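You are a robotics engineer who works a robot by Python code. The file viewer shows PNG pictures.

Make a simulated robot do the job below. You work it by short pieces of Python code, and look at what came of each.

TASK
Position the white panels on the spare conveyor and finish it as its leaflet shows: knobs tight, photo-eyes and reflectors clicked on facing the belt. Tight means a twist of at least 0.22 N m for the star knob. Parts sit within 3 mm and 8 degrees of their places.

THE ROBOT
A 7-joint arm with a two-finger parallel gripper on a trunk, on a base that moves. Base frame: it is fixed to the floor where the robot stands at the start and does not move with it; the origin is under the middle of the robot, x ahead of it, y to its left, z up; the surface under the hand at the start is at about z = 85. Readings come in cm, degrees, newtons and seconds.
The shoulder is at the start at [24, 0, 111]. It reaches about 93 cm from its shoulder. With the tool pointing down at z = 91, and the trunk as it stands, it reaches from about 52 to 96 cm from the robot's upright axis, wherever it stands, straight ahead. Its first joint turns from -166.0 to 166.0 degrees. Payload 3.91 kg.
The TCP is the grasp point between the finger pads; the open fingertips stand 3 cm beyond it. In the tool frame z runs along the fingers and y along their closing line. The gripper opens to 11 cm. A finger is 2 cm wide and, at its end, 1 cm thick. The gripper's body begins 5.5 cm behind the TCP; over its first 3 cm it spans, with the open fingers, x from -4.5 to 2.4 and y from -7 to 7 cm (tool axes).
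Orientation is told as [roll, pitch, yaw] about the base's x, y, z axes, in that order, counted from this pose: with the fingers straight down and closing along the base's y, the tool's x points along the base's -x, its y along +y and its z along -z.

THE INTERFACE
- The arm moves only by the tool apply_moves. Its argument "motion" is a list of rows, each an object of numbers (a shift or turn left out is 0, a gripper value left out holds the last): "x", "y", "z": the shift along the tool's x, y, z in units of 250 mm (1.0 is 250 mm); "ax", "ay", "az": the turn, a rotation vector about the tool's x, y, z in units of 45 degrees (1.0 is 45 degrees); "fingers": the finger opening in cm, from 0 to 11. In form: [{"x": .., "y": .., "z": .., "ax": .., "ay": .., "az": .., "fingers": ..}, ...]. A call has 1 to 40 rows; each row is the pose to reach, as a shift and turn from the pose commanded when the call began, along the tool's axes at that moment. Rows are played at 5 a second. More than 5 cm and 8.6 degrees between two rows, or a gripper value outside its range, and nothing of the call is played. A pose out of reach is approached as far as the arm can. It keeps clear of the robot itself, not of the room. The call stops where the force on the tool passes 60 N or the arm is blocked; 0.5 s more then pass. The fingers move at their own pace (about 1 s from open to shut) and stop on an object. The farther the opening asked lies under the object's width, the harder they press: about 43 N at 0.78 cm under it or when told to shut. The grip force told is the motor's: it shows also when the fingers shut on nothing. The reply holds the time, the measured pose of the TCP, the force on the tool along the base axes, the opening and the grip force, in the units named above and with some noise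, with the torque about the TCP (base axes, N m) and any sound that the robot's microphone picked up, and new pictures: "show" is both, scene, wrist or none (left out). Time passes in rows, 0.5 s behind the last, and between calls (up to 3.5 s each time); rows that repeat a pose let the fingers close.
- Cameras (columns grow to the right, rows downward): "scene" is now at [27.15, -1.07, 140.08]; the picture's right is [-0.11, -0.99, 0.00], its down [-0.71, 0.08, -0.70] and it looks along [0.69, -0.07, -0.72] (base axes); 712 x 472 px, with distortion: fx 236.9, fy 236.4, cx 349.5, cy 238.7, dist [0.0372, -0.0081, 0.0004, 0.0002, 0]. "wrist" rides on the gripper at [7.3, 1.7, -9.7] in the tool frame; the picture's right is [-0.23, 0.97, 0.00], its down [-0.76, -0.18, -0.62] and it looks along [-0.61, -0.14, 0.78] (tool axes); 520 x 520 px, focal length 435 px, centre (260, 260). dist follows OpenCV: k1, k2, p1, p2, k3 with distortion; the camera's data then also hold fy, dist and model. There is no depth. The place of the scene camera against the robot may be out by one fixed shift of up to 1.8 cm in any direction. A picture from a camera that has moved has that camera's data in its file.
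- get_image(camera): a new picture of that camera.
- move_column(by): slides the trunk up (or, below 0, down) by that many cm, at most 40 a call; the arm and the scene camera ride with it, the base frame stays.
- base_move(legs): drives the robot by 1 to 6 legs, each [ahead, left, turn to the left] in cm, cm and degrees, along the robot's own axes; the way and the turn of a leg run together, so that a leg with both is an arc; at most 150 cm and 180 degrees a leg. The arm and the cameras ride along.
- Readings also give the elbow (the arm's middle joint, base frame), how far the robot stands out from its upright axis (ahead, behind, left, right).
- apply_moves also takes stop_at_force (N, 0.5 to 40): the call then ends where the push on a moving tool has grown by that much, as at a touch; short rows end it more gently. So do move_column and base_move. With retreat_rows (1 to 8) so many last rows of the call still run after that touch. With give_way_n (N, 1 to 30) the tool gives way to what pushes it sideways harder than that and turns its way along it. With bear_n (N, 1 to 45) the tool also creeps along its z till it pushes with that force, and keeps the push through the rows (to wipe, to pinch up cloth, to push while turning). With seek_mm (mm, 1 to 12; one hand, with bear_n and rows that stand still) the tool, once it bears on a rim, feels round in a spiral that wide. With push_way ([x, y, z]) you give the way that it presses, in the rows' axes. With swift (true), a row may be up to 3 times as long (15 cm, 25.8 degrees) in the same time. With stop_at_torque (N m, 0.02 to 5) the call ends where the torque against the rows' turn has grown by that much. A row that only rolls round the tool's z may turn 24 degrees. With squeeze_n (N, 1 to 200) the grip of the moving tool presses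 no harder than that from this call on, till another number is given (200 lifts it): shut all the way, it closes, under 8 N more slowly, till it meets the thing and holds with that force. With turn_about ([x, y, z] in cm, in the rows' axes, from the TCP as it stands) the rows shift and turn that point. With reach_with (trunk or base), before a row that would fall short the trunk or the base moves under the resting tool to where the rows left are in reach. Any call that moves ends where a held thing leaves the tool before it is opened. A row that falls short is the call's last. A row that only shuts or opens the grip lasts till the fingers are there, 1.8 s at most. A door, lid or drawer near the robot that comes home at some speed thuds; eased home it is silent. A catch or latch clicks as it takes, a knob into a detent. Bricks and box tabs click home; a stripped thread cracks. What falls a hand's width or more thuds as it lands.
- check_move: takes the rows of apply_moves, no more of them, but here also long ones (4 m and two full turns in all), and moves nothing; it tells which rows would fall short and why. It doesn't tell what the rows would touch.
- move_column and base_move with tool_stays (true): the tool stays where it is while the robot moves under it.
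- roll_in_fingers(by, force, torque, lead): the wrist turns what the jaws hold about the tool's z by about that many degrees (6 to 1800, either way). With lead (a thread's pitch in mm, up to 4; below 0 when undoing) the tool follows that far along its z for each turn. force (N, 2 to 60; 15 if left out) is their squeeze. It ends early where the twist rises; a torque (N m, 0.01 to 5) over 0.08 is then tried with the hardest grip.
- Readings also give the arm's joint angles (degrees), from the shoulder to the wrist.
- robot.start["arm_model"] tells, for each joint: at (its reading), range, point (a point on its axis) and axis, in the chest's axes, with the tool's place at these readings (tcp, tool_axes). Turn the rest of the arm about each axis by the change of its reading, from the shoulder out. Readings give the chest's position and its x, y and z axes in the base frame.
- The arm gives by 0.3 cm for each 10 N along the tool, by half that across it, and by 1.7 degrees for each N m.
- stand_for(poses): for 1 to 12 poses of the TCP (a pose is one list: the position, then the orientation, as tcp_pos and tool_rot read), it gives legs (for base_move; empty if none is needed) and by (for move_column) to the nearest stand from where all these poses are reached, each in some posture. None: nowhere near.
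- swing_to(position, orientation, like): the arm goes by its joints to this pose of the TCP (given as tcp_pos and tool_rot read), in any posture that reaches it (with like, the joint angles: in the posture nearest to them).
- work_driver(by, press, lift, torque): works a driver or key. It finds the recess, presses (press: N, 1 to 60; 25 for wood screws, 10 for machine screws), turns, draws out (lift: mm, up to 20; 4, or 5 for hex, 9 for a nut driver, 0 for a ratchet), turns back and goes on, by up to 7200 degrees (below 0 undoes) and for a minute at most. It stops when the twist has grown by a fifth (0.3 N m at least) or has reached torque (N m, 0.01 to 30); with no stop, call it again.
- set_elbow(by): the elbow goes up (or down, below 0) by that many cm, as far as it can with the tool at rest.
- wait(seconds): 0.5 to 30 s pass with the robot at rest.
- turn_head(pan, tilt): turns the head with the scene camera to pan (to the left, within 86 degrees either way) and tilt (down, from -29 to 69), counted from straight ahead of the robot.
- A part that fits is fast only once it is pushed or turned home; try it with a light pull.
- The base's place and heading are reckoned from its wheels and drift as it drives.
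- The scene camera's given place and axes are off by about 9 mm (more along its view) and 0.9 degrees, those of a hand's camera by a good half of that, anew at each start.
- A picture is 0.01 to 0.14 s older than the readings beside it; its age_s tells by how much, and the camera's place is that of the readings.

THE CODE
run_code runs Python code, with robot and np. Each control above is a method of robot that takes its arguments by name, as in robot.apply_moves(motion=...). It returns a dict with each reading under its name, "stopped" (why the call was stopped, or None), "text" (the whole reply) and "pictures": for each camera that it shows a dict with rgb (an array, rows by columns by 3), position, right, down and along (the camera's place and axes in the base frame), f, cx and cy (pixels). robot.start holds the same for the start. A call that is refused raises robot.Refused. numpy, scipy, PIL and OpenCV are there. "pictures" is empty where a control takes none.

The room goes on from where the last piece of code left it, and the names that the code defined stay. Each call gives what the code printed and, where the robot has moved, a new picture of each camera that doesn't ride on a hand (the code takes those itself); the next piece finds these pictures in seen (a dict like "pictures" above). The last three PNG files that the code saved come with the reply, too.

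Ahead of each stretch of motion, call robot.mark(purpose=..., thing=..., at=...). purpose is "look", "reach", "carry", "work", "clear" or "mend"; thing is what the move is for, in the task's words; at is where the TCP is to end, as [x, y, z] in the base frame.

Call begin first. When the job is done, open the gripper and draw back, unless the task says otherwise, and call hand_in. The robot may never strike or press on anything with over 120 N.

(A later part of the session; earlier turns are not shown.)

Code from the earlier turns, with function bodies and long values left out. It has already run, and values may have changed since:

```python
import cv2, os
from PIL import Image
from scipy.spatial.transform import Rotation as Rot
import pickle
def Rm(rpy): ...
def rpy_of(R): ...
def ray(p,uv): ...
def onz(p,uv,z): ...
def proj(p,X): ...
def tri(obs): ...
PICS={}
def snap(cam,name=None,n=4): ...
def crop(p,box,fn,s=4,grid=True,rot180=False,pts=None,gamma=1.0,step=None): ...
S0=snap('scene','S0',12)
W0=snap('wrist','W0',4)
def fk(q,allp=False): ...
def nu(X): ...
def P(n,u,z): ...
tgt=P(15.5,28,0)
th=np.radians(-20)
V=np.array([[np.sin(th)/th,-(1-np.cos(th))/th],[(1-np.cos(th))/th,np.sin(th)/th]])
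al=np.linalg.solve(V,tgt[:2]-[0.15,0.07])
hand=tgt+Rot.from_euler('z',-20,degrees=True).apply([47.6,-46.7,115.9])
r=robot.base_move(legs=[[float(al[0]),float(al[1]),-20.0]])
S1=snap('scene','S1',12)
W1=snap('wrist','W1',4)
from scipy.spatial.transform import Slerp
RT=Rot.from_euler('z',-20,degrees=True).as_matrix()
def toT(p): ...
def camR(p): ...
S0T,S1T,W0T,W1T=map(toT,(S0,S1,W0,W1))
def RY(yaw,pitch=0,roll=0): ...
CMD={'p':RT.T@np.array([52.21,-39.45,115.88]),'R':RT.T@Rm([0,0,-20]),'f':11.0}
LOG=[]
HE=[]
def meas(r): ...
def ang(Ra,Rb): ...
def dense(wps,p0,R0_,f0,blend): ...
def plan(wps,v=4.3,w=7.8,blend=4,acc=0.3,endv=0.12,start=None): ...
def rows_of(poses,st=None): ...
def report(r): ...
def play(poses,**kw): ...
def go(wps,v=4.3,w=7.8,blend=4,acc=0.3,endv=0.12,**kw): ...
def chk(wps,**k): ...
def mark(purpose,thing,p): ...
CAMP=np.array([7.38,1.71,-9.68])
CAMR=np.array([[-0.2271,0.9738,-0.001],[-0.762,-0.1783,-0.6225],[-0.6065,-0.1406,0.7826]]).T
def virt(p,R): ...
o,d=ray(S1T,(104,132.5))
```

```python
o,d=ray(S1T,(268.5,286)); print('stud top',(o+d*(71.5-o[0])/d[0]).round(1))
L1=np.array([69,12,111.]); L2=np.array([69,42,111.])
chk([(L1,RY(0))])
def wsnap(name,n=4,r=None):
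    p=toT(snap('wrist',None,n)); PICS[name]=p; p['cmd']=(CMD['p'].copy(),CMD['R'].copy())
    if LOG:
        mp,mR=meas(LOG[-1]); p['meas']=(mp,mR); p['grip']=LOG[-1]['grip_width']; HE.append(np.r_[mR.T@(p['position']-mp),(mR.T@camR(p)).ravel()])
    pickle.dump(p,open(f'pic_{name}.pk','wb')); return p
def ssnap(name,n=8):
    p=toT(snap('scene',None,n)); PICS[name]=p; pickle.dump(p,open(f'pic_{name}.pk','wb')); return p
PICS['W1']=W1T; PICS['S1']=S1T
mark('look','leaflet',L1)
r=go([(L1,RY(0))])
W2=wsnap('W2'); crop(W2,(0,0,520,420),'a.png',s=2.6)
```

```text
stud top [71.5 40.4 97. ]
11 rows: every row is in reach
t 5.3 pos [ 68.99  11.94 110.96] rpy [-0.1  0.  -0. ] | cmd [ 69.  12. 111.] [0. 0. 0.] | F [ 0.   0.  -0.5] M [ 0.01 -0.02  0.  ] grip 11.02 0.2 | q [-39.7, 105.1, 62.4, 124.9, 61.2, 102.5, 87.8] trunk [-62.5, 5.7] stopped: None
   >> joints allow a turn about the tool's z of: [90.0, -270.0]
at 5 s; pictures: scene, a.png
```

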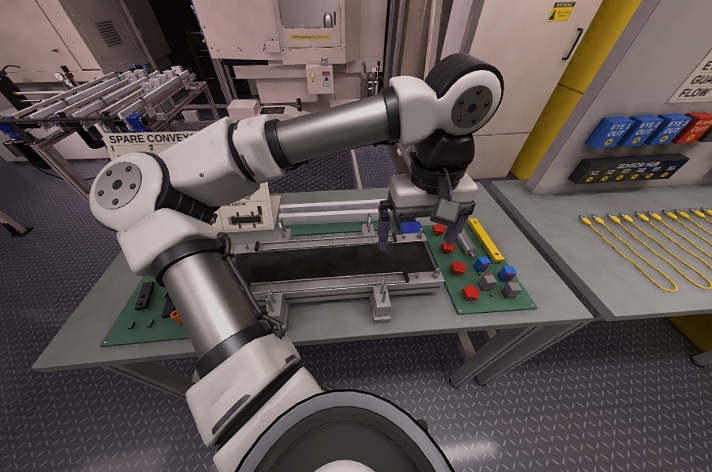

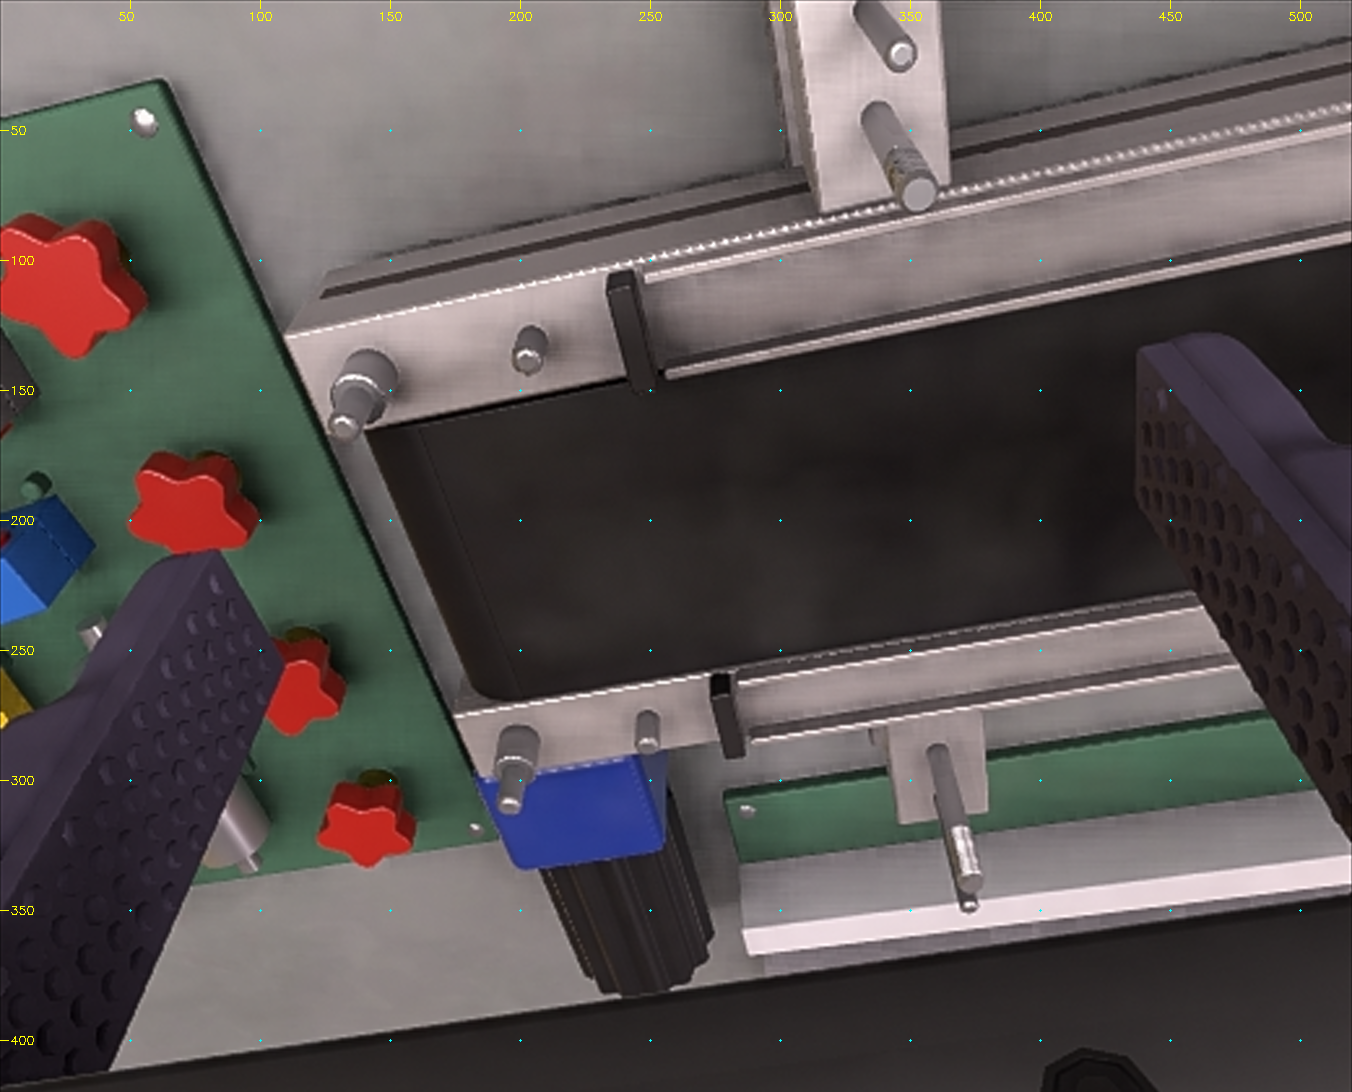

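```python
def chestT(r=None):
    r=r or LOG[-1]; return RT.T@np.array(r['chest position']), RT.T@np.array(r['chest axes']).T
def ik_track(poses,q=None):
    cp,cR=chestT(); q=np.array(q if q is not None else LOG[-1]['joint angles'],float); out=[]
    for P_ in poses:
        pt=cR.T@(P_[0]-cp); Rt=cR.T@P_[1]
        for it in range(30):
            p,R,pts,axs=fk(q,True)
            e=np.r_[(pt-p)/30,Rot.from_matrix(Rt@R.T).as_rotvec()]
            if np.linalg.norm(e)<1e-4: break
            J=np.vstack([np.cross(axs,p-pts).T/30,axs.T])
            q=q+np.degrees(J.T@np.linalg.solve(J@J.T+1e-4*np.eye(6),e))
        out.append(np.r_[q,cp+cR@pts[3]])
    return np.array(out)
leaf=np.array([[101,88,85],[101,46,85],[107,46,116],[107,88,116]],float)
for (p,R) in [((80,63,109),RY(22,-45)),((80,60,110),RY(30,-42)),((80,56,110),RY(35,-42))]:
    ps=plan([(L2,RY(0)),(np.array(p,float),R)])
    Q=ik_track(ps); print(Q[-1].round(0)); print(proj(virt(p,R),leaf).round(0).tolist()); print(robot.check_move(motion=rows_of(ps))['text'])
```

```text
[-92.  67.  52. 119. 121.  95. 153.  40.  62.  99.]
[[424.0, 14.0], [-82.0, 10.0], [-15.0, 432.0], [454.0, 338.0]]
every row is in reach
[-90.  73.  55. 121. 121. 100. 138.  41.  63. 103.]
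[[401.0, 52.0], [-79.0, -4.0], [-40.0, 440.0], [426.0, 349.0]]
every row is in reach
[-88.  77.  57. 126. 122. 104. 126.  43.  63. 105.]
[[401.0, 70.0], [-46.0, -10.0], [-16.0, 437.0], [421.0, 347.0]]
every row is in reach
at 5 s; pictures: scene
```

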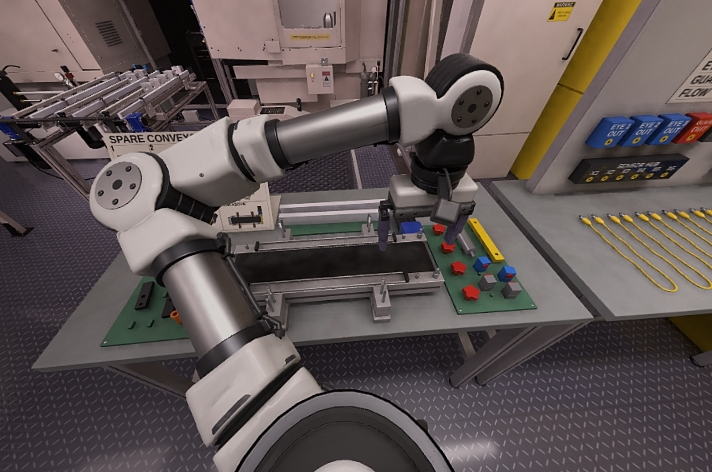

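```python
from scipy.optimize import least_squares
cells=np.array([[101,78,85],[101,46,85],[106.5,46,113],[106.5,78,113]],float)
want=np.array([[440,15],[70,30],[100,370],[440,335]])
def f(x): return np.r_[(proj(virt(x[:3],RY(x[3],x[4],x[5])),cells)-want).ravel(),0.8*x[5],1.0*(x[3]-25),1.0*(x[4]+42)]
sol=least_squares(f,[78,58,110,25,-42,0]); xl=sol.x; print(xl.round(1),proj(virt(xl[:3],RY(*xl[3:])),cells).round(0).tolist())
L2=np.array([69,44,111.])
mark('look','leaflet',L2)
r=go([(L2,RY(8))])
W3=wsnap('W3'); crop(W3,(0,0,520,420),'a.png',s=2.6)
```

```text
[ 78.4  58.1 107.   19.3 -46.2  -7.1] [[439.0, 21.0], [66.0, 28.0], [101.0, 367.0], [445.0, 334.0]]
t 7.8 pos [ 68.86  43.91 110.93] rpy [ 0.2 -0.1  7.7] | cmd [ 69.  44. 111.] [0. 0. 8.] | F [-0.2  0.7  1.1] M [-0.02  0.   -0.02] grip 11.02 0.1 | q [-96.3, 107.5, 63.6, 124.2, 60.5, 100.5, 137.5] trunk [-62.5, 5.7] stopped: None
   >> joints allow a turn about the tool's z of: [40.0, -20.0]
at 8 s; pictures: scene, a.png
```

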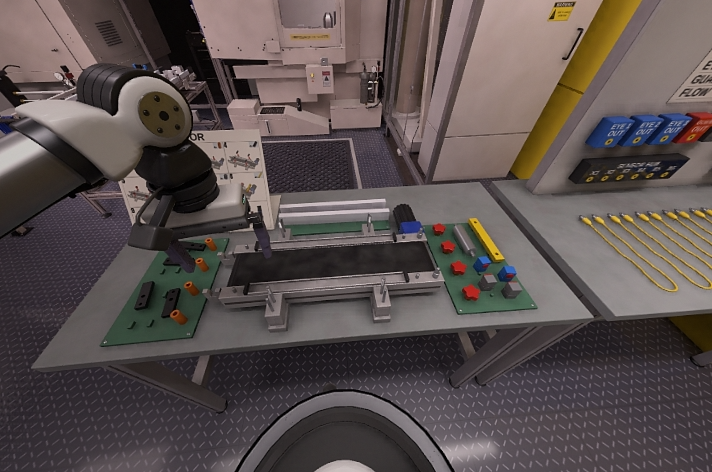

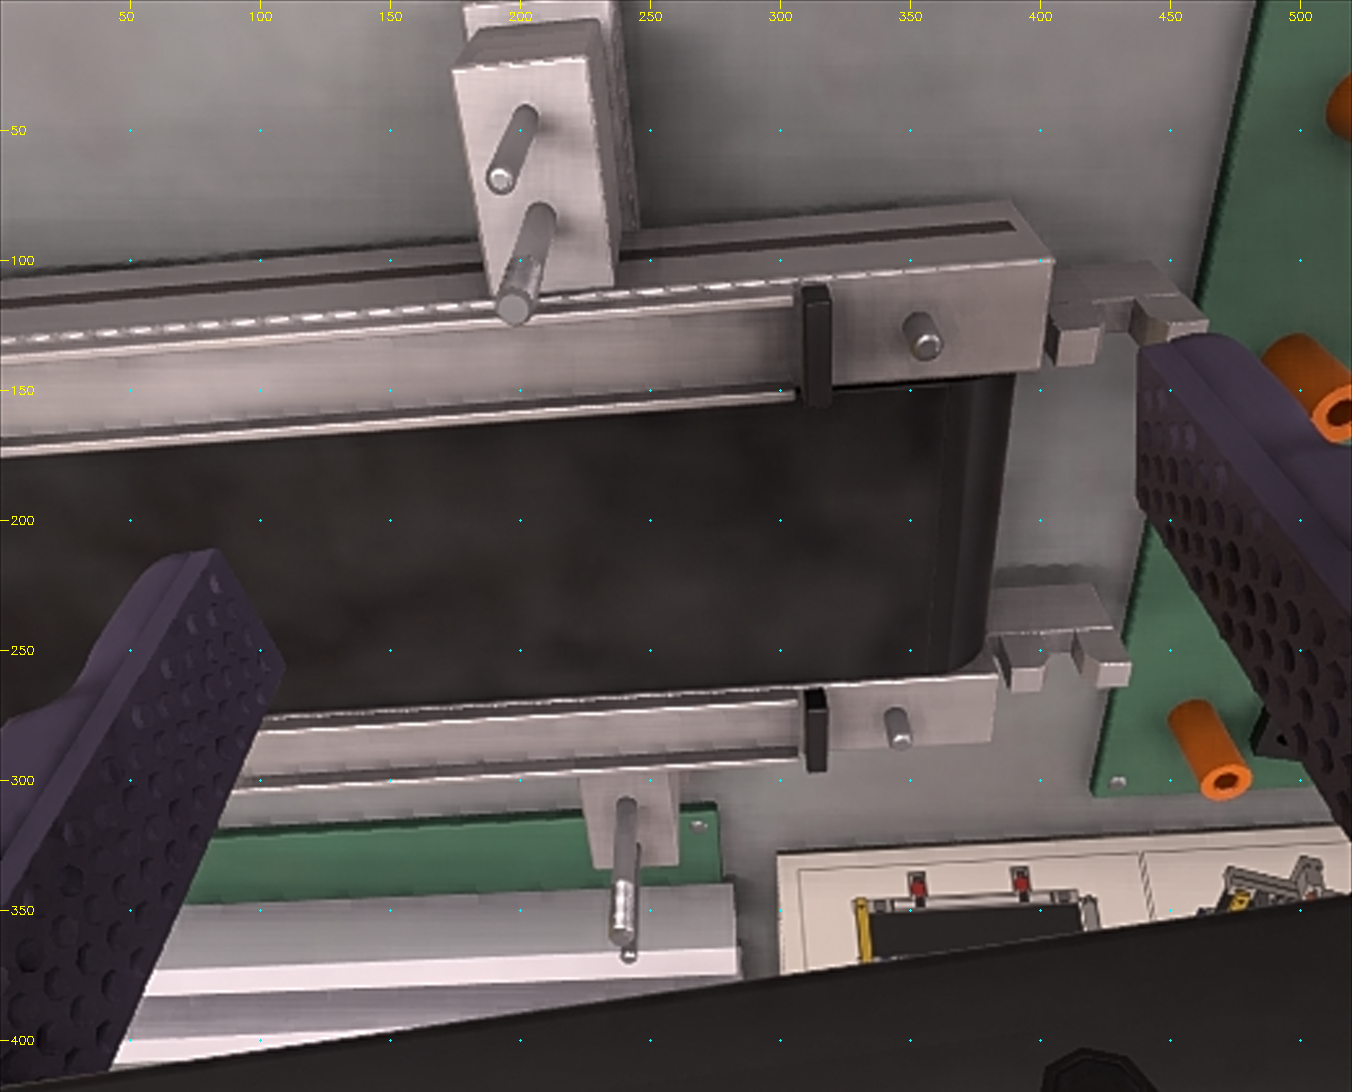

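```python
print(r['text'])
L3=np.array([78.4,58.1,107.5]); R3=RY(19.3,-46.2,-7.1)
chk([(L3,R3)])
chk([(L2,RY(60))]); chk([(np.array([100,27,105.]),RY(90))])
print(ik_track(plan([(L3,R3)]))[-1].round(0))
crop(ssnap('S3'),(90,160,560,360),'a.png',s=3.2)
```

```text
time: 7.8
tcp_pos: [79.73, 17.71, 110.93]
tool_rot: [0.2, -0.1, -12.3]
force: [0.0, 0.7, 1.1]
moment: [-0.02, 0.01, -0.02]
grip_width: 11.02
finger_force: 0.1
joint angles: [-96.3, 107.5, 63.6, 124.2, 60.5, 100.5, 137.5]
elbow: [57.14, 44.53, 123.18]
joints allow a turn about the tool's z of: [40.0, -20.0]
trunk travel left (down, up): [-62.5, 5.7]
robot x, y, heading: [23.17, 20.63, -20.2]
stands out: [59.0, 34.0, 41.6, 34.0]
chest position: [36.6, 15.91, 111.1]
chest axes: [[0.9398, -0.3418, -0.0002], [0.3418, 0.9398, -0.0001], [0.0002, 0.0, 1.0]]
head pan, tilt: [-6.0, 45.8]
10 rows: every row is in reach
10 rows: every row is in reach
14 rows: every row is in reach
[-109.   85.   69.  126.  103.   68.  146.   31.   63.  109.]
at 8 s; pictures: scene, a.png
```

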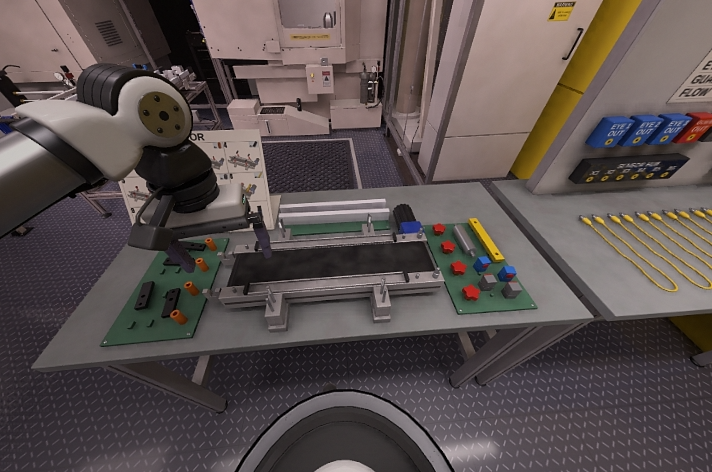

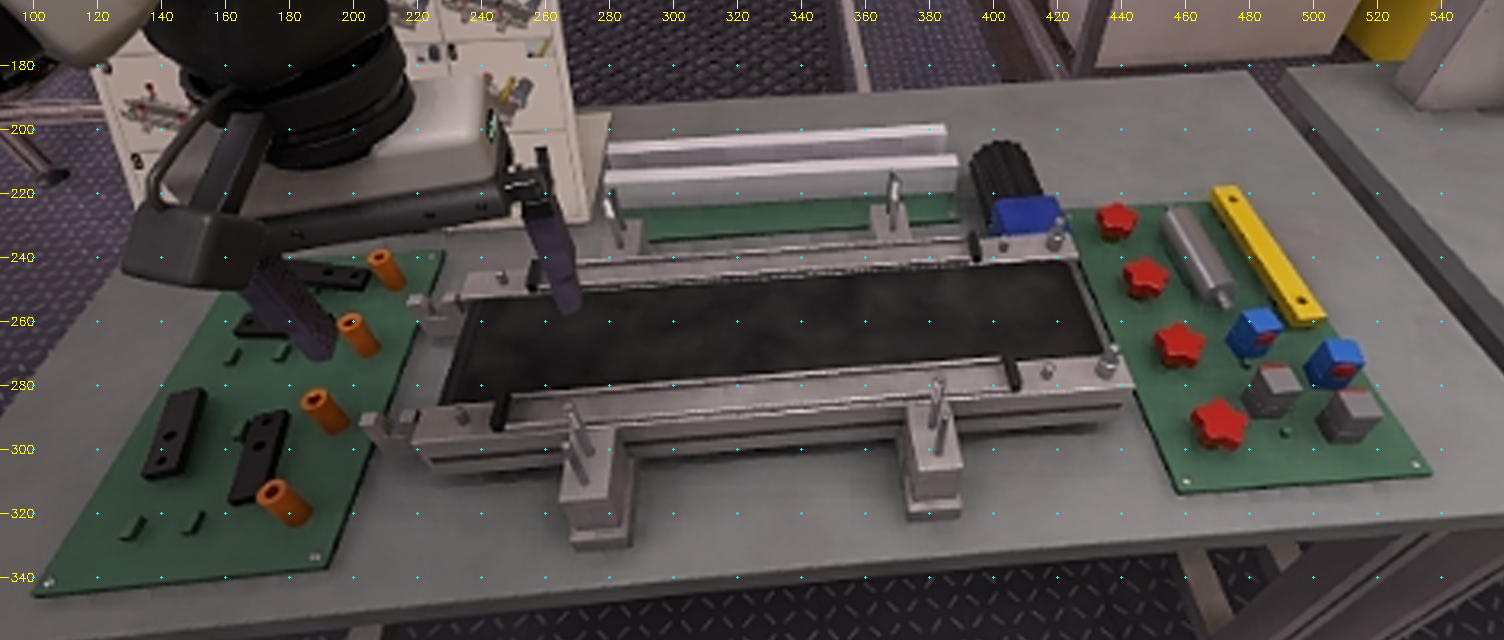

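```python
mark('look','leaflet',L3)
r=go([(L3,R3)])
W4=wsnap('W4',10); crop(W4,(0,0,520,420),'a.png',s=2.8,grid=False,rot180=True)
```

```text
t 10.1 pos [ 78.35  58.36 107.39] rpy [ -6.9 -46.4  18.9] | cmd [ 78.4  58.1 107.5] [ -7.1 -46.2  19.3] | F [-0.4  0.2  1. ] M [-0.02  0.02  0.  ] grip 11.02 0.1 | q [-108.5, 84.3, 69.0, 125.6, 103.0, 68.3, 146.2] trunk [-62.5, 5.7] stopped: None
   >> joints allow a turn about the tool's z of: [30.0, -340.0]
at 10 s; pictures: scene, a.png
```

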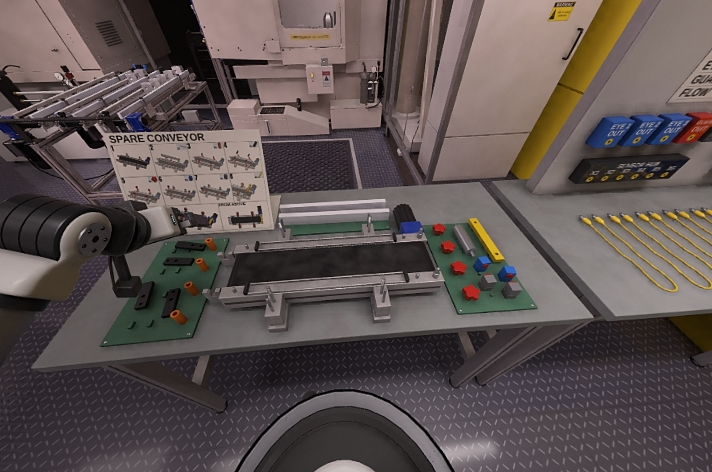

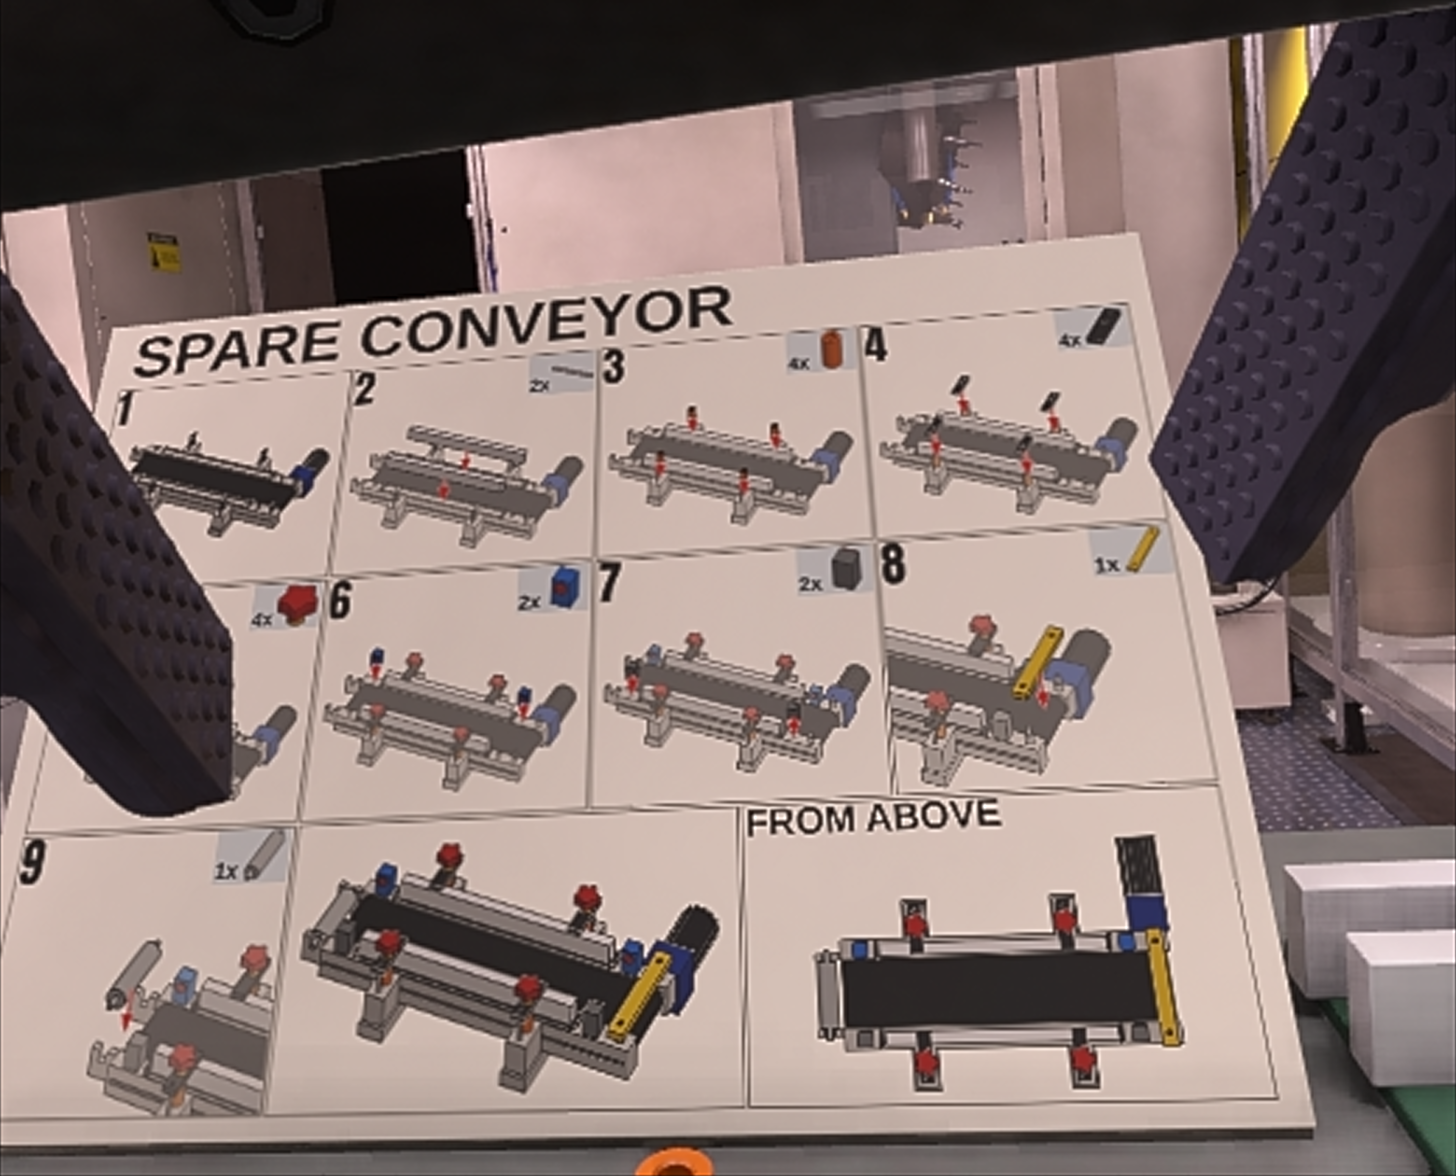

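```python
W4=wsnap('W4',24)
crop(W4,(90,220,410,320),'a.png',s=5,grid=False,rot180=True)
crop(W4,(250,15,520,135),'b.png',s=6,grid=False,rot180=True)
crop(W4,(0,0,260,140),'c.png',s=6,grid=False,rot180=True)
```

```text
at 10 s; pictures: a.png, b.png, c.png
```

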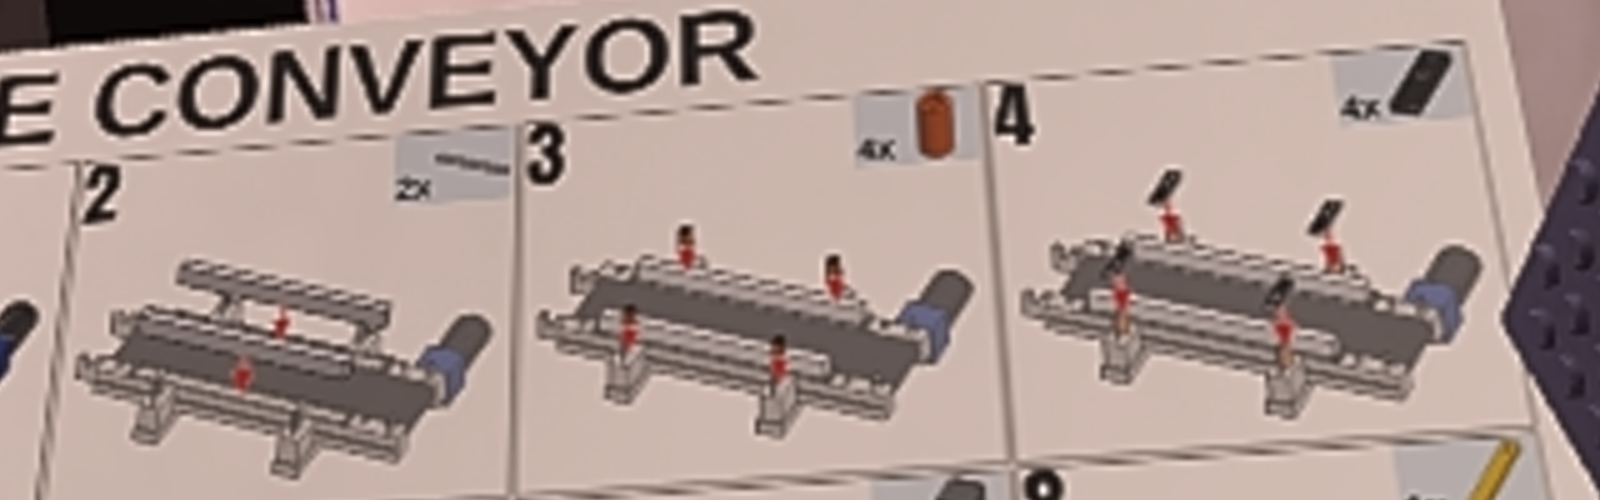

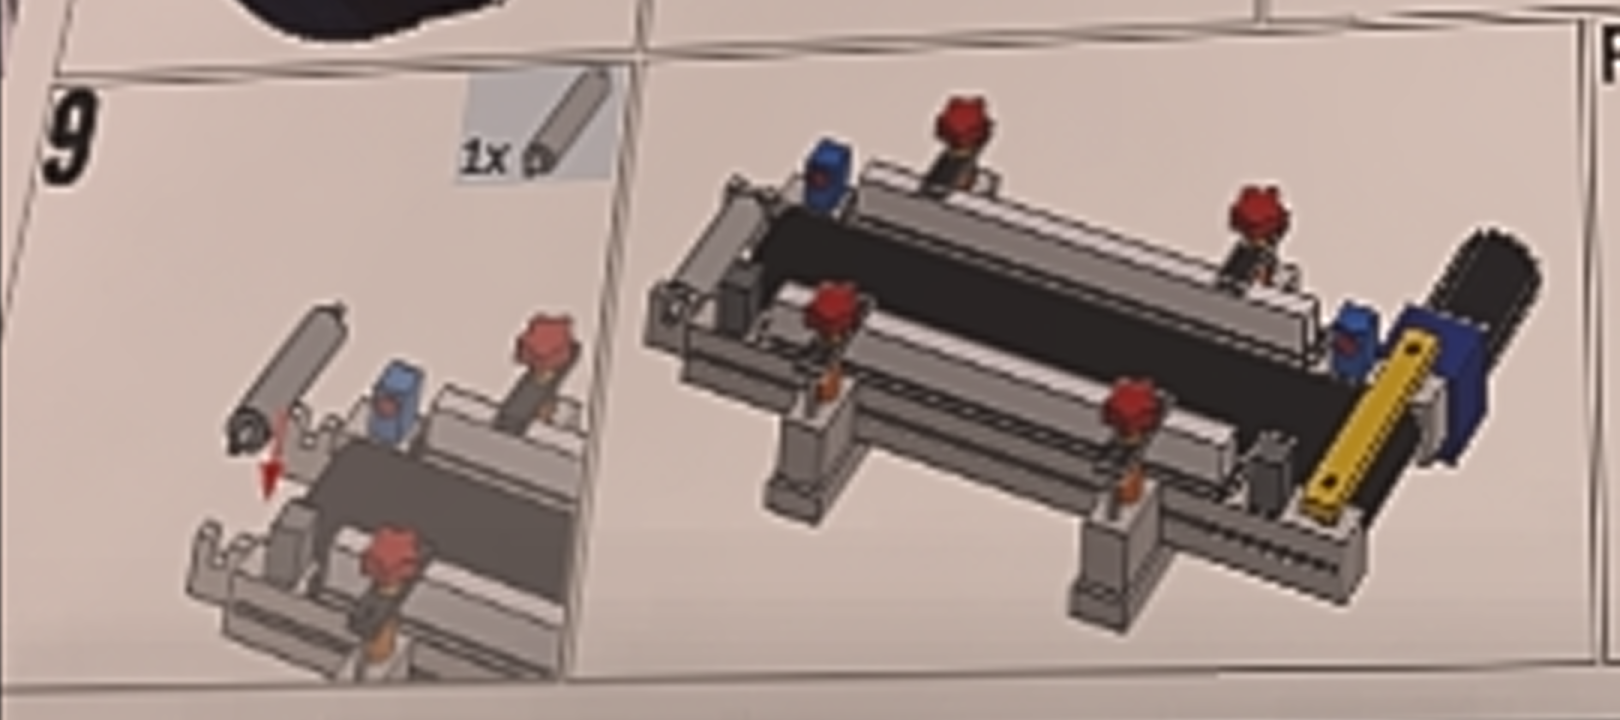

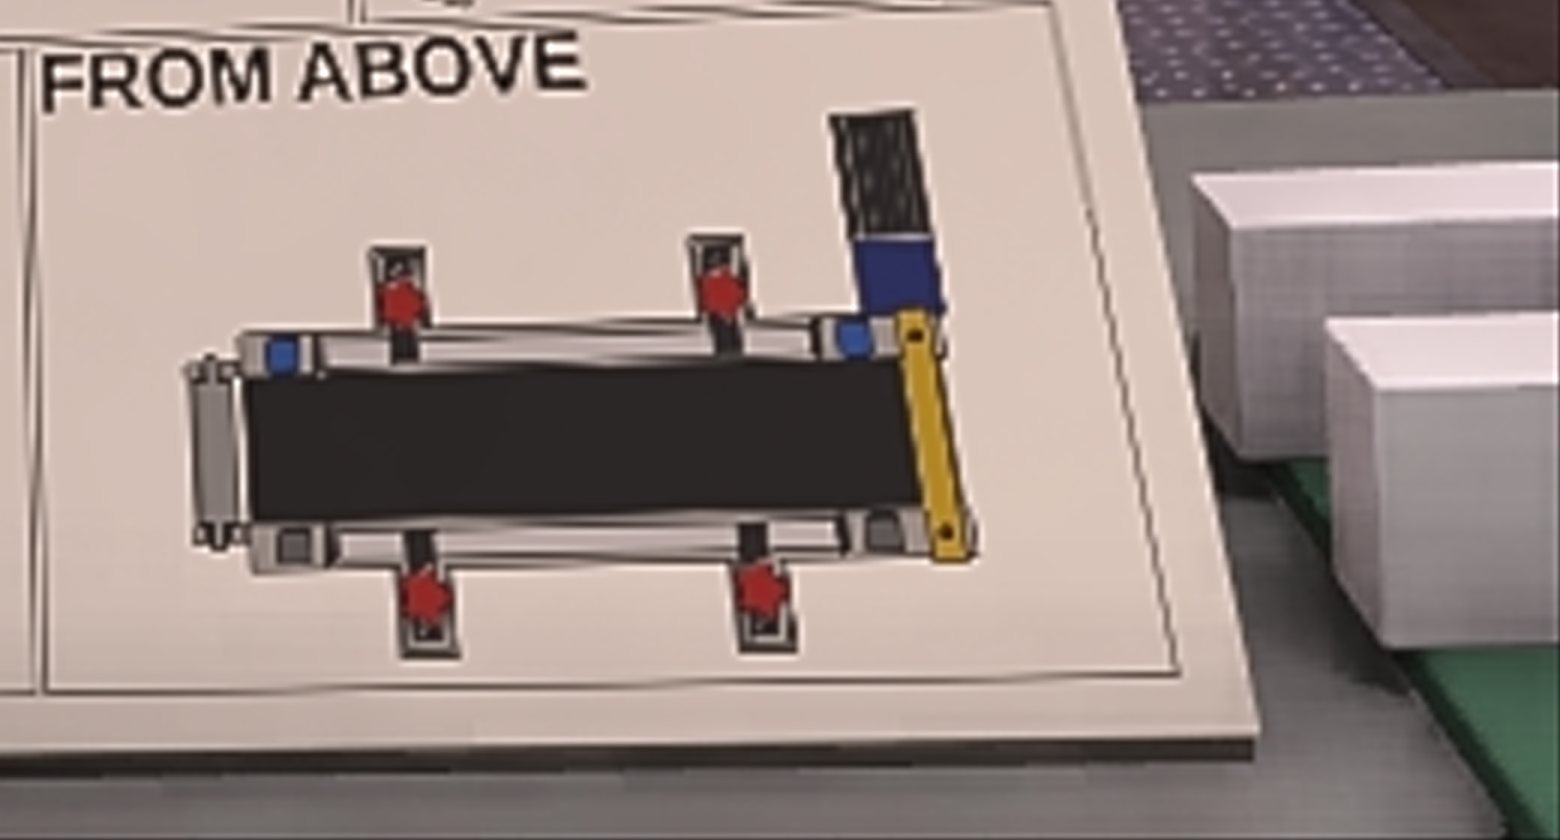

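```python
def tiles(items,fn,h=14,s=9,cols=6,gamma=1.0):
    T=[]
    for it in items:
        nm,p,uv=it[:3]; p=PICS[p] if isinstance(p,str) else p
        x0=int(round(uv[0]))-h;y0=int(round(uv[1]))-h
        a=crop(p,(x0,y0,x0+2*h+1,y0+2*h+1),None,s=s,grid=False,gamma=gamma).copy()
        for k in range(2*h+1):
            if (x0+k)%5==0:
                X=int(k*s+(s-1)/2); cv2.line(a,(X,0),(X,6),(255,255,0),1)
                if (x0+k)%10==0: cv2.putText(a,str(x0+k),(X-12,18),0,0.4,(255,255,0),1)
            if (y0+k)%5==0:
                Y=int(k*s+(s-1)/2); cv2.line(a,(0,Y),(6,Y),(255,255,0),1)
                if (y0+k)%10==0: cv2.putText(a,str(y0+k),(8,Y+4),0,0.4,(255,255,0),1)
        for q in [uv]+list(it[3:]):
            cv2.drawMarker(a,(int(round((q[0]-x0)*s+(s-1)/2)),int(round((q[1]-y0)*s+(s-1)/2))),(255,0,255) if q is uv else (0,255,0),cv2.MARKER_CROSS,11,1)
        cv2.putText(a,f'{nm} {uv[0]:.1f},{uv[1]:.1f}',(4,a.shape[0]-6),0,0.45,(0,255,255),1); a[:,-1]=255;a[-1]=255
        T.append(a)
    while len(T)%cols: T.append(np.zeros_like(T[0]))
    Image.fromarray(np.vstack([np.hstack(T[i:i+cols]) for i in range(0,len(T),cols)])).save(fn)
V0=virt(np.zeros(3),np.eye(3))
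print(proj(V0,np.array([[1,-5.5,3],[-1,-5.5,3],[1,5.5,3],[-1,5.5,3.]])).round(1))
k=2.6
c=lambda x,y:((x-0.8)/k,(y-0.8)/k)
OBS={'W1':dict(rivRnl=(471.7,19.2),rivRfl=(451.3,284),rivRnr=(256,67.5),rivRfr=(306,305.2)),
'W2':dict(rivRnl=c(144,121),rivRfl=c(476,829),rivPr=c(747,811),pinNR=c(900,53),studNR=c(918,192),pegNR=c(528,356),ypN=c(343,425),ypF=c(509,803),pegFR=c(648,744),studFR=c(970,882),pinFR=c(969,905),pan1Rn=c(742,929),pan1Rf=c(749,956),pan1Rb=c(741,863)),
'W3':dict(pinNL=c(501,179),studNL=c(514,307),pegNL=c(926,344),pegFL=c(901,741),studFL=c(621,938),pinFL=c(628,956),rivPl=c(698,826),rivLfr=c(1118,783),sp1=c(1226,781),pan1Ln=c(735,946),pan1Lf=c(738,974),pan1Lb=c(733,884),leafBR=c(778,855))}
c4=lambda x,y:((1456-x-0.9)/2.8,(1176-y-0.9)/2.8)
OBS['W4']=dict(pan1Ln=c4(1370,964),pan1Lf=c4(1346,933),pan1Lb=c4(1375,1086),pan2Ln=c4(1305,890),pan2Lf=c4(1283,866),leafBR=c4(1314,1128),sp1=c4(674,1172))
items=[(w+':'+n,w,uv) for w in OBS for n,uv in OBS[w].items()]
tiles(items[:18],'a.png'); tiles(items[18:],'b.png')
tiles([('f','W4',(83,211)),('f','W4',(109,256)),('f','W2',(437,134)),('f','W3',(437,192))],'c.png',h=24,s=8,cols=4,gamma=0.6)
```

```text
[[ 96.  208.7]
 [120.7 254. ]
 [428.1 138.4]
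 [427.7 194.4]]
at 10 s; pictures: a.png, b.png, c.png
```

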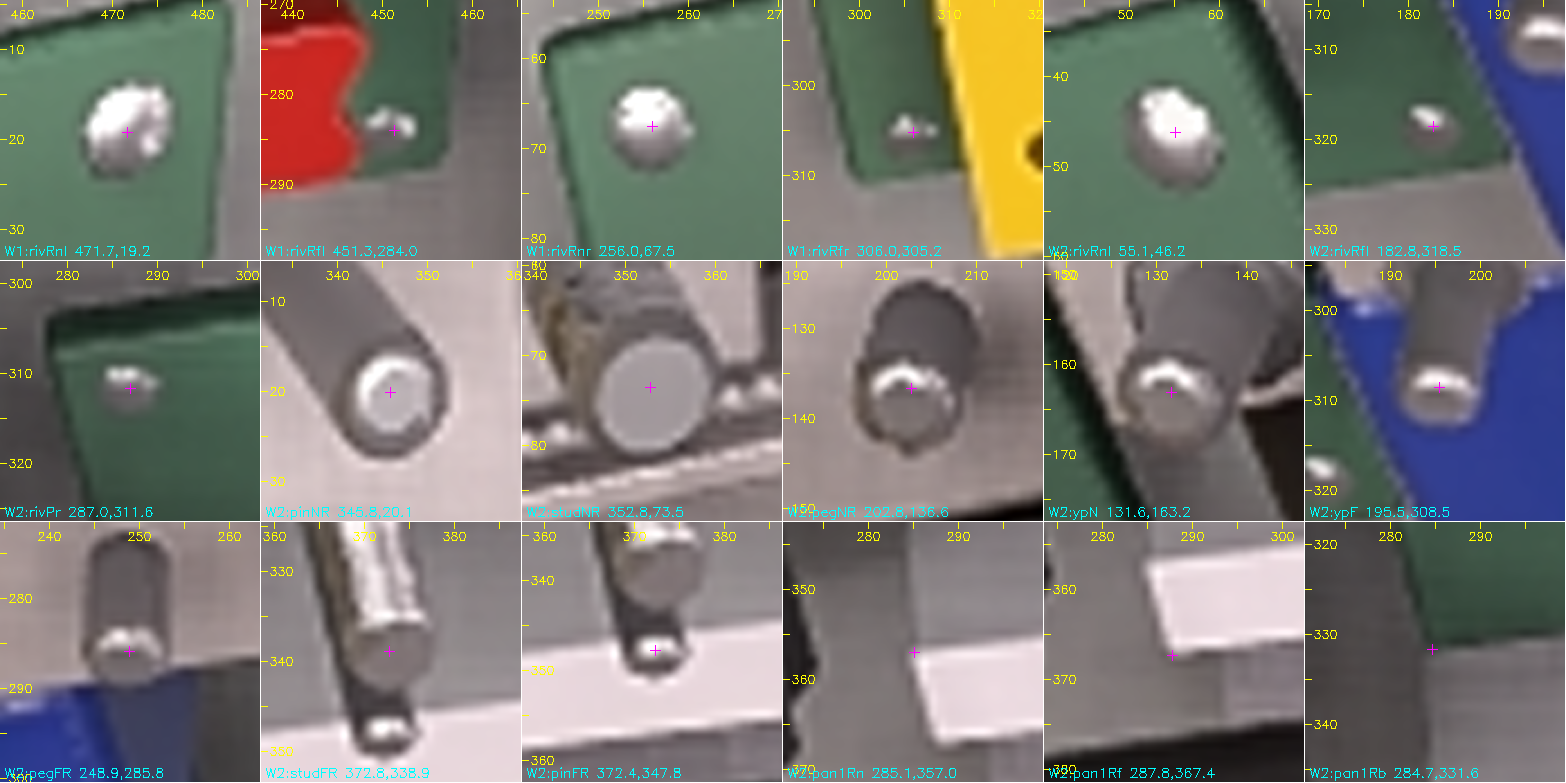

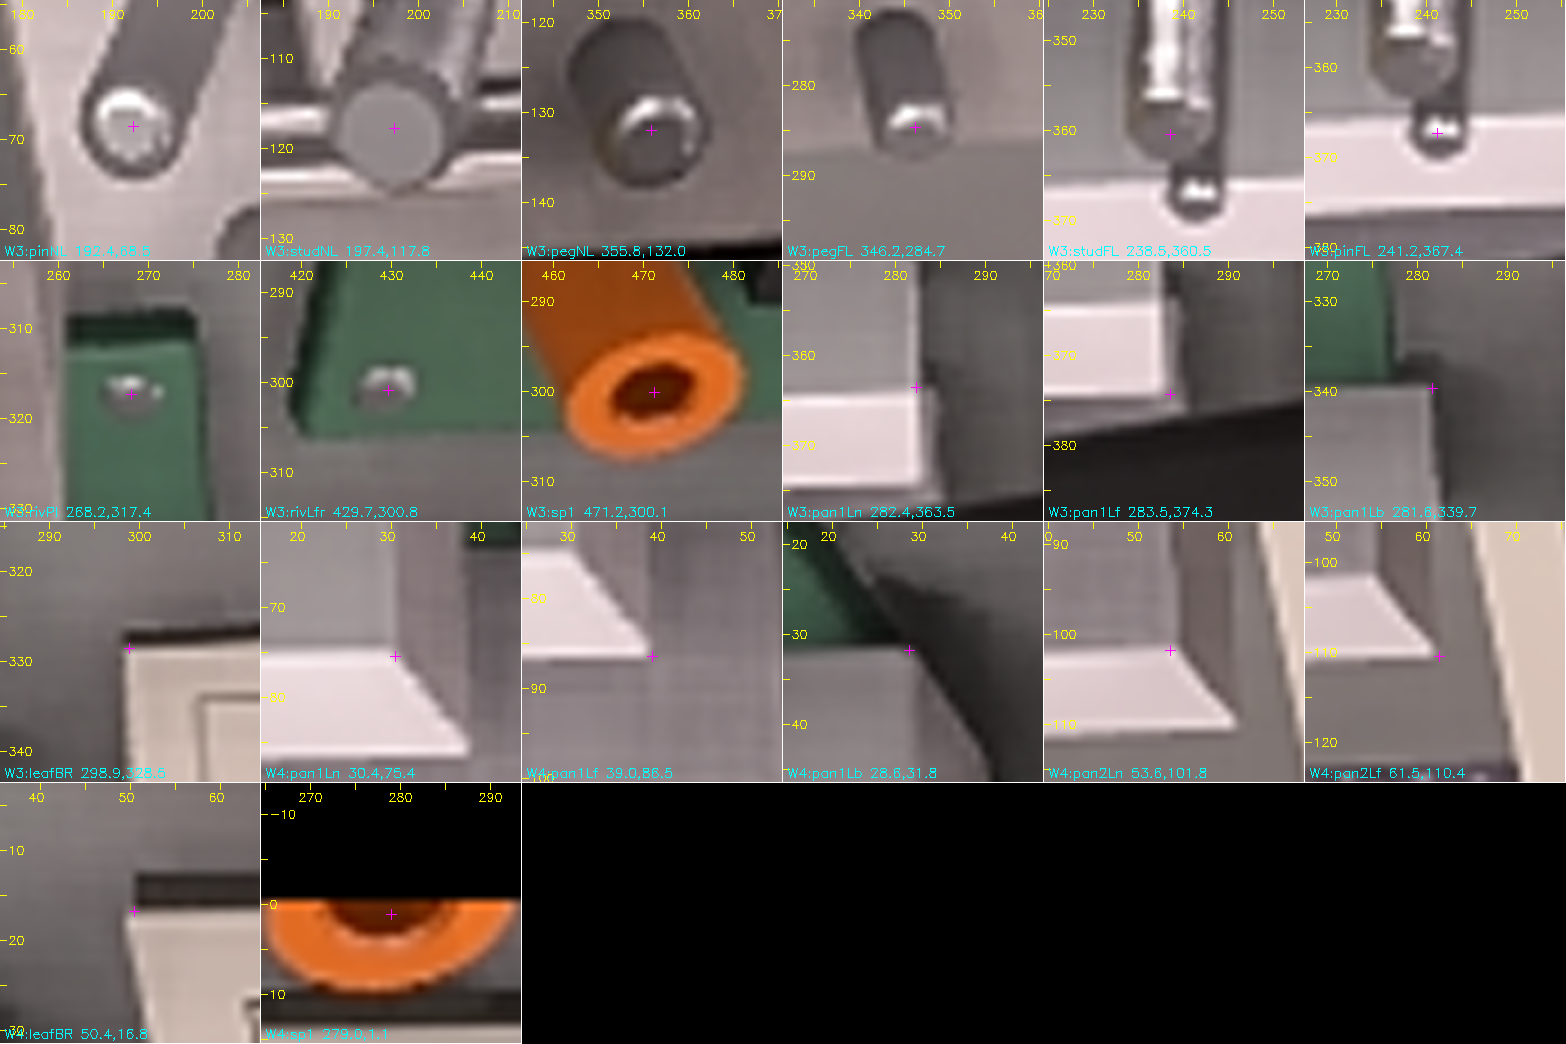

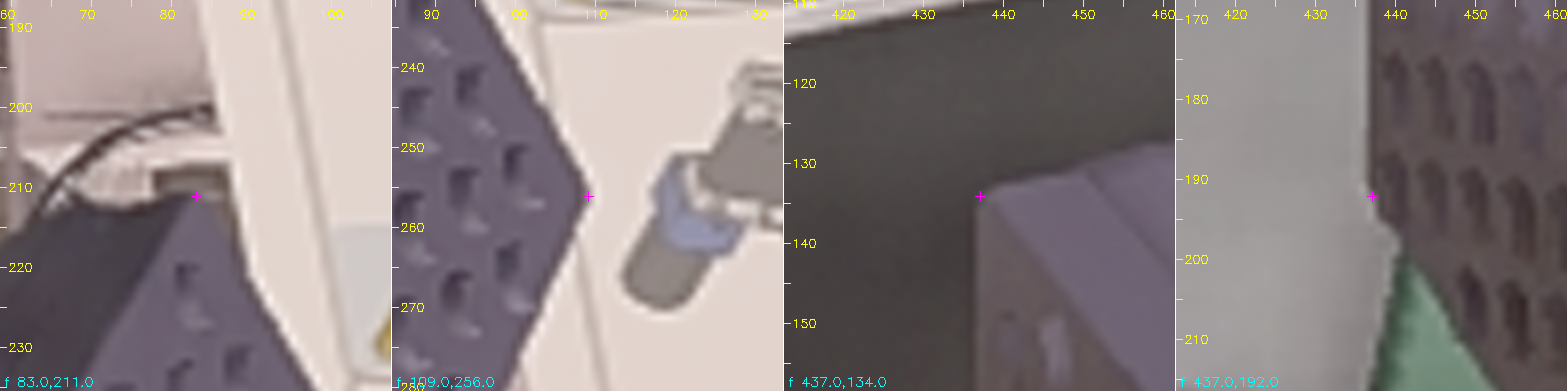

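```python
OBS['W1'].update(rivRnl=(471.7,19.2),rivRfl=(451.0,284.2),rivRnr=(256,67.8),rivRfr=(305.7,305.6))
OBS['W2'].update(rivRnl=(55.3,46.8),rivRfl=(182.8,318.7),rivPr=(287,311.8),pinNR=(346.4,20.8),studNR=(353,74.2),pegNR=(202.4,138.3),ypN=(131.2,164.2),ypF=(195.4,309.6),pegFR=(249,287),studFR=(372.9,339.3),pinFR=(372.4,348.6),pan1Rn=(284.9,356.9),pan1Rf=(287.3,367.2),pan1Rb=(284.0,331.6))
OBS['W3'].update(pinNL=(192.0,69.2),studNL=(197.1,118.5),pegNL=(356.4,132.9),pegFL=(346.3,285.4),studFL=(238.4,360.3),pinFL=(241.4,368.3),rivPl=(268.2,317.5),rivLfr=(429.7,301),sp1=(471,300.2),pan1Ln=(282.8,364.2),pan1Lf=(283,374.3),pan1Lb=(281.2,339.4),leafBR=(298.4,328.6))
OBS['W4'].update(pan1Ln=(30.6,75.3),pan1Lf=(39,86.5),pan1Lb=(29,31.5),pan2Ln=(53.8,101.6),pan2Lf=(61.2,110.2),leafBR=(49.6,16.9)); OBS['W4'].pop('sp1')
CAL=np.zeros(6); 
def cal(p,x=None,dp=None):
    p=PICS[p] if isinstance(p,str) else p
    x=CAL if x is None else x; M=camR(p); q=dict(p)
    M2=M@Rot.from_rotvec(np.radians(x[3:6])).as_matrix(); pos=p['position']+M@CAMR.T@x[:3]
    if dp is not None: pos=pos+dp[:3]; M2=Rot.from_rotvec(np.radians(dp[3:])).as_matrix()@M2
    q.update(position=pos,right=M2[:,0],down=M2[:,1],along=M2[:,2]); return q
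FING=[((83.5,211),(1,-1)),((109.5,256.5),(-1,-1)),((437,133),(1,1)),((437,194),(-1,1))]
SAMEZ=[['rivRnl','rivRfl','rivRnr','rivRfr','rivPr','rivPl','rivLfr'],['pinNR','pinNL','pinFR','pinFL'],['studNR','studNL','studFR','studFL'],['pegNR','pegNL','pegFR','pegFL'],['ypN','ypF'],['pan1Rn','pan1Rf','pan1Ln','pan1Lf','pan2Ln','pan2Lf','pan2Rn','pan2Rf'],['pan1Rb','pan1Lb']]
ZI=dict(riv=85.5,pin=96,stu=98,peg=92.5,ypN=95,ypF=95,pan=89,sp1=89,lea=86)
PTS={}; DP={}
def BA(verbose=True,sp=0.04,sr=0.05):
    global CAL,FG
    names=sorted({n for w in OBS for n in OBS[w]}); ws=list(OBS)
    X0=[]
    for n in names:
        if n in PTS: X0.append(PTS[n]); continue
        w=[w for w in ws if n in OBS[w]]
        X0.append(tri([(cal(a),OBS[a][n]) for a in w])[0] if len(w)>1 else onz(cal(w[0]),OBS[w[0]][n],ZI.get(n[:3],88)))
    X0=np.array(X0); ix={n:i for i,n in enumerate(names)}; nw=len(ws)
    def res(x,parts=False):
        c=x[:6]; fg=x[6:9]; D=x[9:9+6*nw].reshape(-1,6); X=x[9+6*nw:].reshape(-1,3); out=[]; per={}
        for j,w in enumerate(ws):
            ns=list(OBS[w]); e=proj(cal(w,c,D[j]),X[[ix[n] for n in ns]])-np.array([OBS[w][n] for n in ns]); out.append(e.ravel()/0.4); per[w]=dict(zip(ns,e.round(1).tolist()))
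        e=proj(cal(V0,c),np.array([[a*fg[0],b*fg[1],fg[2]] for _,(a,b) in FING]))-np.array([u for u,_ in FING]); out.append(e.ravel()/1.0); per['fing']=e.round(1).tolist()
        out+= [c[:3]/0.35,c[3:]/0.35,(fg-[1,5.51,3])/[0.1,0.08,0.3],(D[:,:3]/sp).ravel(),(D[:,3:]/sr).ravel(),(X-X0).ravel()/30]
        for g in SAMEZ:
            g=[ix[n] for n in g if n in ix]
            if len(g)>1: out.append((X[g,2]-X[g,2].mean())/0.02)
        out.append(extra(X,ix))
        return per if parts else np.concatenate(out)
    sol=least_squares(res,np.r_[CAL,1,5.5,3,np.zeros(6*nw),X0.ravel()],loss='soft_l1',f_scale=2.0)
    x=sol.x; CAL=x[:6].copy(); FG=x[6:9]; sd=np.sqrt(np.diag(np.linalg.inv(sol.jac.T@sol.jac)))
    for j,w in enumerate(ws): DP[w]=x[9+6*j:15+6*j]
    for n in names: PTS[n]=x[9+6*nw:].reshape(-1,3)[ix[n]].copy()
    print('CAL',CAL.round(2),'+-',sd[:6].round(2),'finger',FG.round(2),'cost',round(sol.cost,1))
    per=res(x,True); print('fing',per['fing'])
    for w in ws: print(w,'dp',DP[w].round(2),{n:e for n,e in per[w].items() if max(map(abs,e))>0.7})
    if verbose:
        for n in names: print(n,PTS[n].round(2),sd[9+6*nw:].reshape(-1,3)[ix[n]].round(2),sum(n in OBS[w] for w in ws))
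def extra(X,ix):
    g=lambda n:X[ix[n]]; o=[]
    o+=list((g('pan1Lb')-g('pan1Ln'))[:2]/0.03)+list((g('pan1Rb')-g('pan1Rn'))[:2]/0.03)
    return np.array(o)
BA()
```

```text
CAL [-0.39  0.06  0.32  0.02 -0.26  0.1 ] +- [0.1  0.06 0.13 0.18 0.19 0.12] finger [1.   5.58 2.71] cost 4.8
fing [[-0.4, -0.8], [0.6, 0.7], [0.4, 0.9], [-0.6, -0.8]]
W1 dp [ 0. -0. -0. -0.  0. -0.] {}
W2 dp [-0.  0.  0. -0. -0. -0.] {}
W3 dp [ 0.  0.  0.  0. -0.  0.] {}
W4 dp [-0. -0. -0. -0.  0. -0.] {}
leafBR [99.36 45.54 86.08] [0.31 0.13 0.26] 2
pan1Lb [100.58  43.47  86.42] [0.28 0.13 0.25] 2
pan1Lf [102.35  43.39  90.04] [0.3  0.13 0.22] 2
pan1Ln [100.57  43.48  90.04] [0.28 0.13 0.22] 2
pan1Rb [99.08  7.43 86.42] [0.29 0.14 0.25] 1
pan1Rf [100.88   7.31  90.04] [0.3  0.14 0.23] 1
pan1Rn [99.08  7.42 90.04] [0.28 0.14 0.22] 1
pan2Lf [106.86  43.53  90.04] [0.36 0.16 0.23] 1
pan2Ln [105.1   43.53  90.04] [0.34 0.15 0.23] 1
pegFL [87.22 49.68 92.54] [11.16  2.18 12.13] 1
pegFR [86.18  6.77 92.54] [10.53  3.02 12.13] 1
pegNL [73.64 49.99 92.54] [ 5.22  2.31 12.13] 1
pegNR [72.52  7.06 92.54] [ 4.57  2.89 12.13] 1
pinFL [93.13 40.02 95.99] [14.24  2.13 11.01] 1
pinFR [92.43 16.12 95.99] [13.74  1.1  11.01] 1
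pinNL [67.79 40.52 95.99] [ 2.76  1.89 11.01] 1
pinNR [67.05 16.78 95.99] [ 2.27  1.4  11.01] 1
rivLfr [96.37 59.96 86.05] [0.23 0.15 0.16] 1
rivPl [97.21 42.23 86.05] [0.24 0.13 0.16] 1
rivPr [96.37  8.35 86.05] [0.22 0.13 0.16] 1
rivRfl [94.78 -3.33 86.05] [0.2  0.14 0.16] 2
rivRfr [ 94.34 -20.95  86.05] [0.23 0.15 0.16] 1
rivRnl [65.86 -2.71 86.05] [0.13 0.11 0.16] 2
rivRnr [ 65.45 -20.34  86.05] [0.14 0.11 0.16] 1
sp1 [93.73 62.75 88.94] [19.89 11.21 19.46] 1
studFL [89.48 40.29 98.  ] [13.82  2.2  11.09] 1
studFR [88.83 16.04 98.  ] [13.3   1.17 11.09] 1
studNL [69.71 40.66 98.  ] [ 3.98  2.01 11.09] 1
studNR [69.04 16.57 98.  ] [ 3.47  1.43 11.09] 1
ypF [85.44  2.49 95.01] [15.04  7.2  16.28] 1
ypN [72.18  2.72 95.01] [ 6.51  7.05 16.28] 1
at 10 s; pictures: none, as the robot has not moved
```

```python
from matplotlib.path import Path as MPath
```

```text
Traceback (most recent call last):
  File "code16", line 2, in <module>
    from matplotlib.path import Path as MPath
ModuleNotFoundError: No module named 'matplotlib'
at 10 s; pictures: none, as the robot has not moved
```

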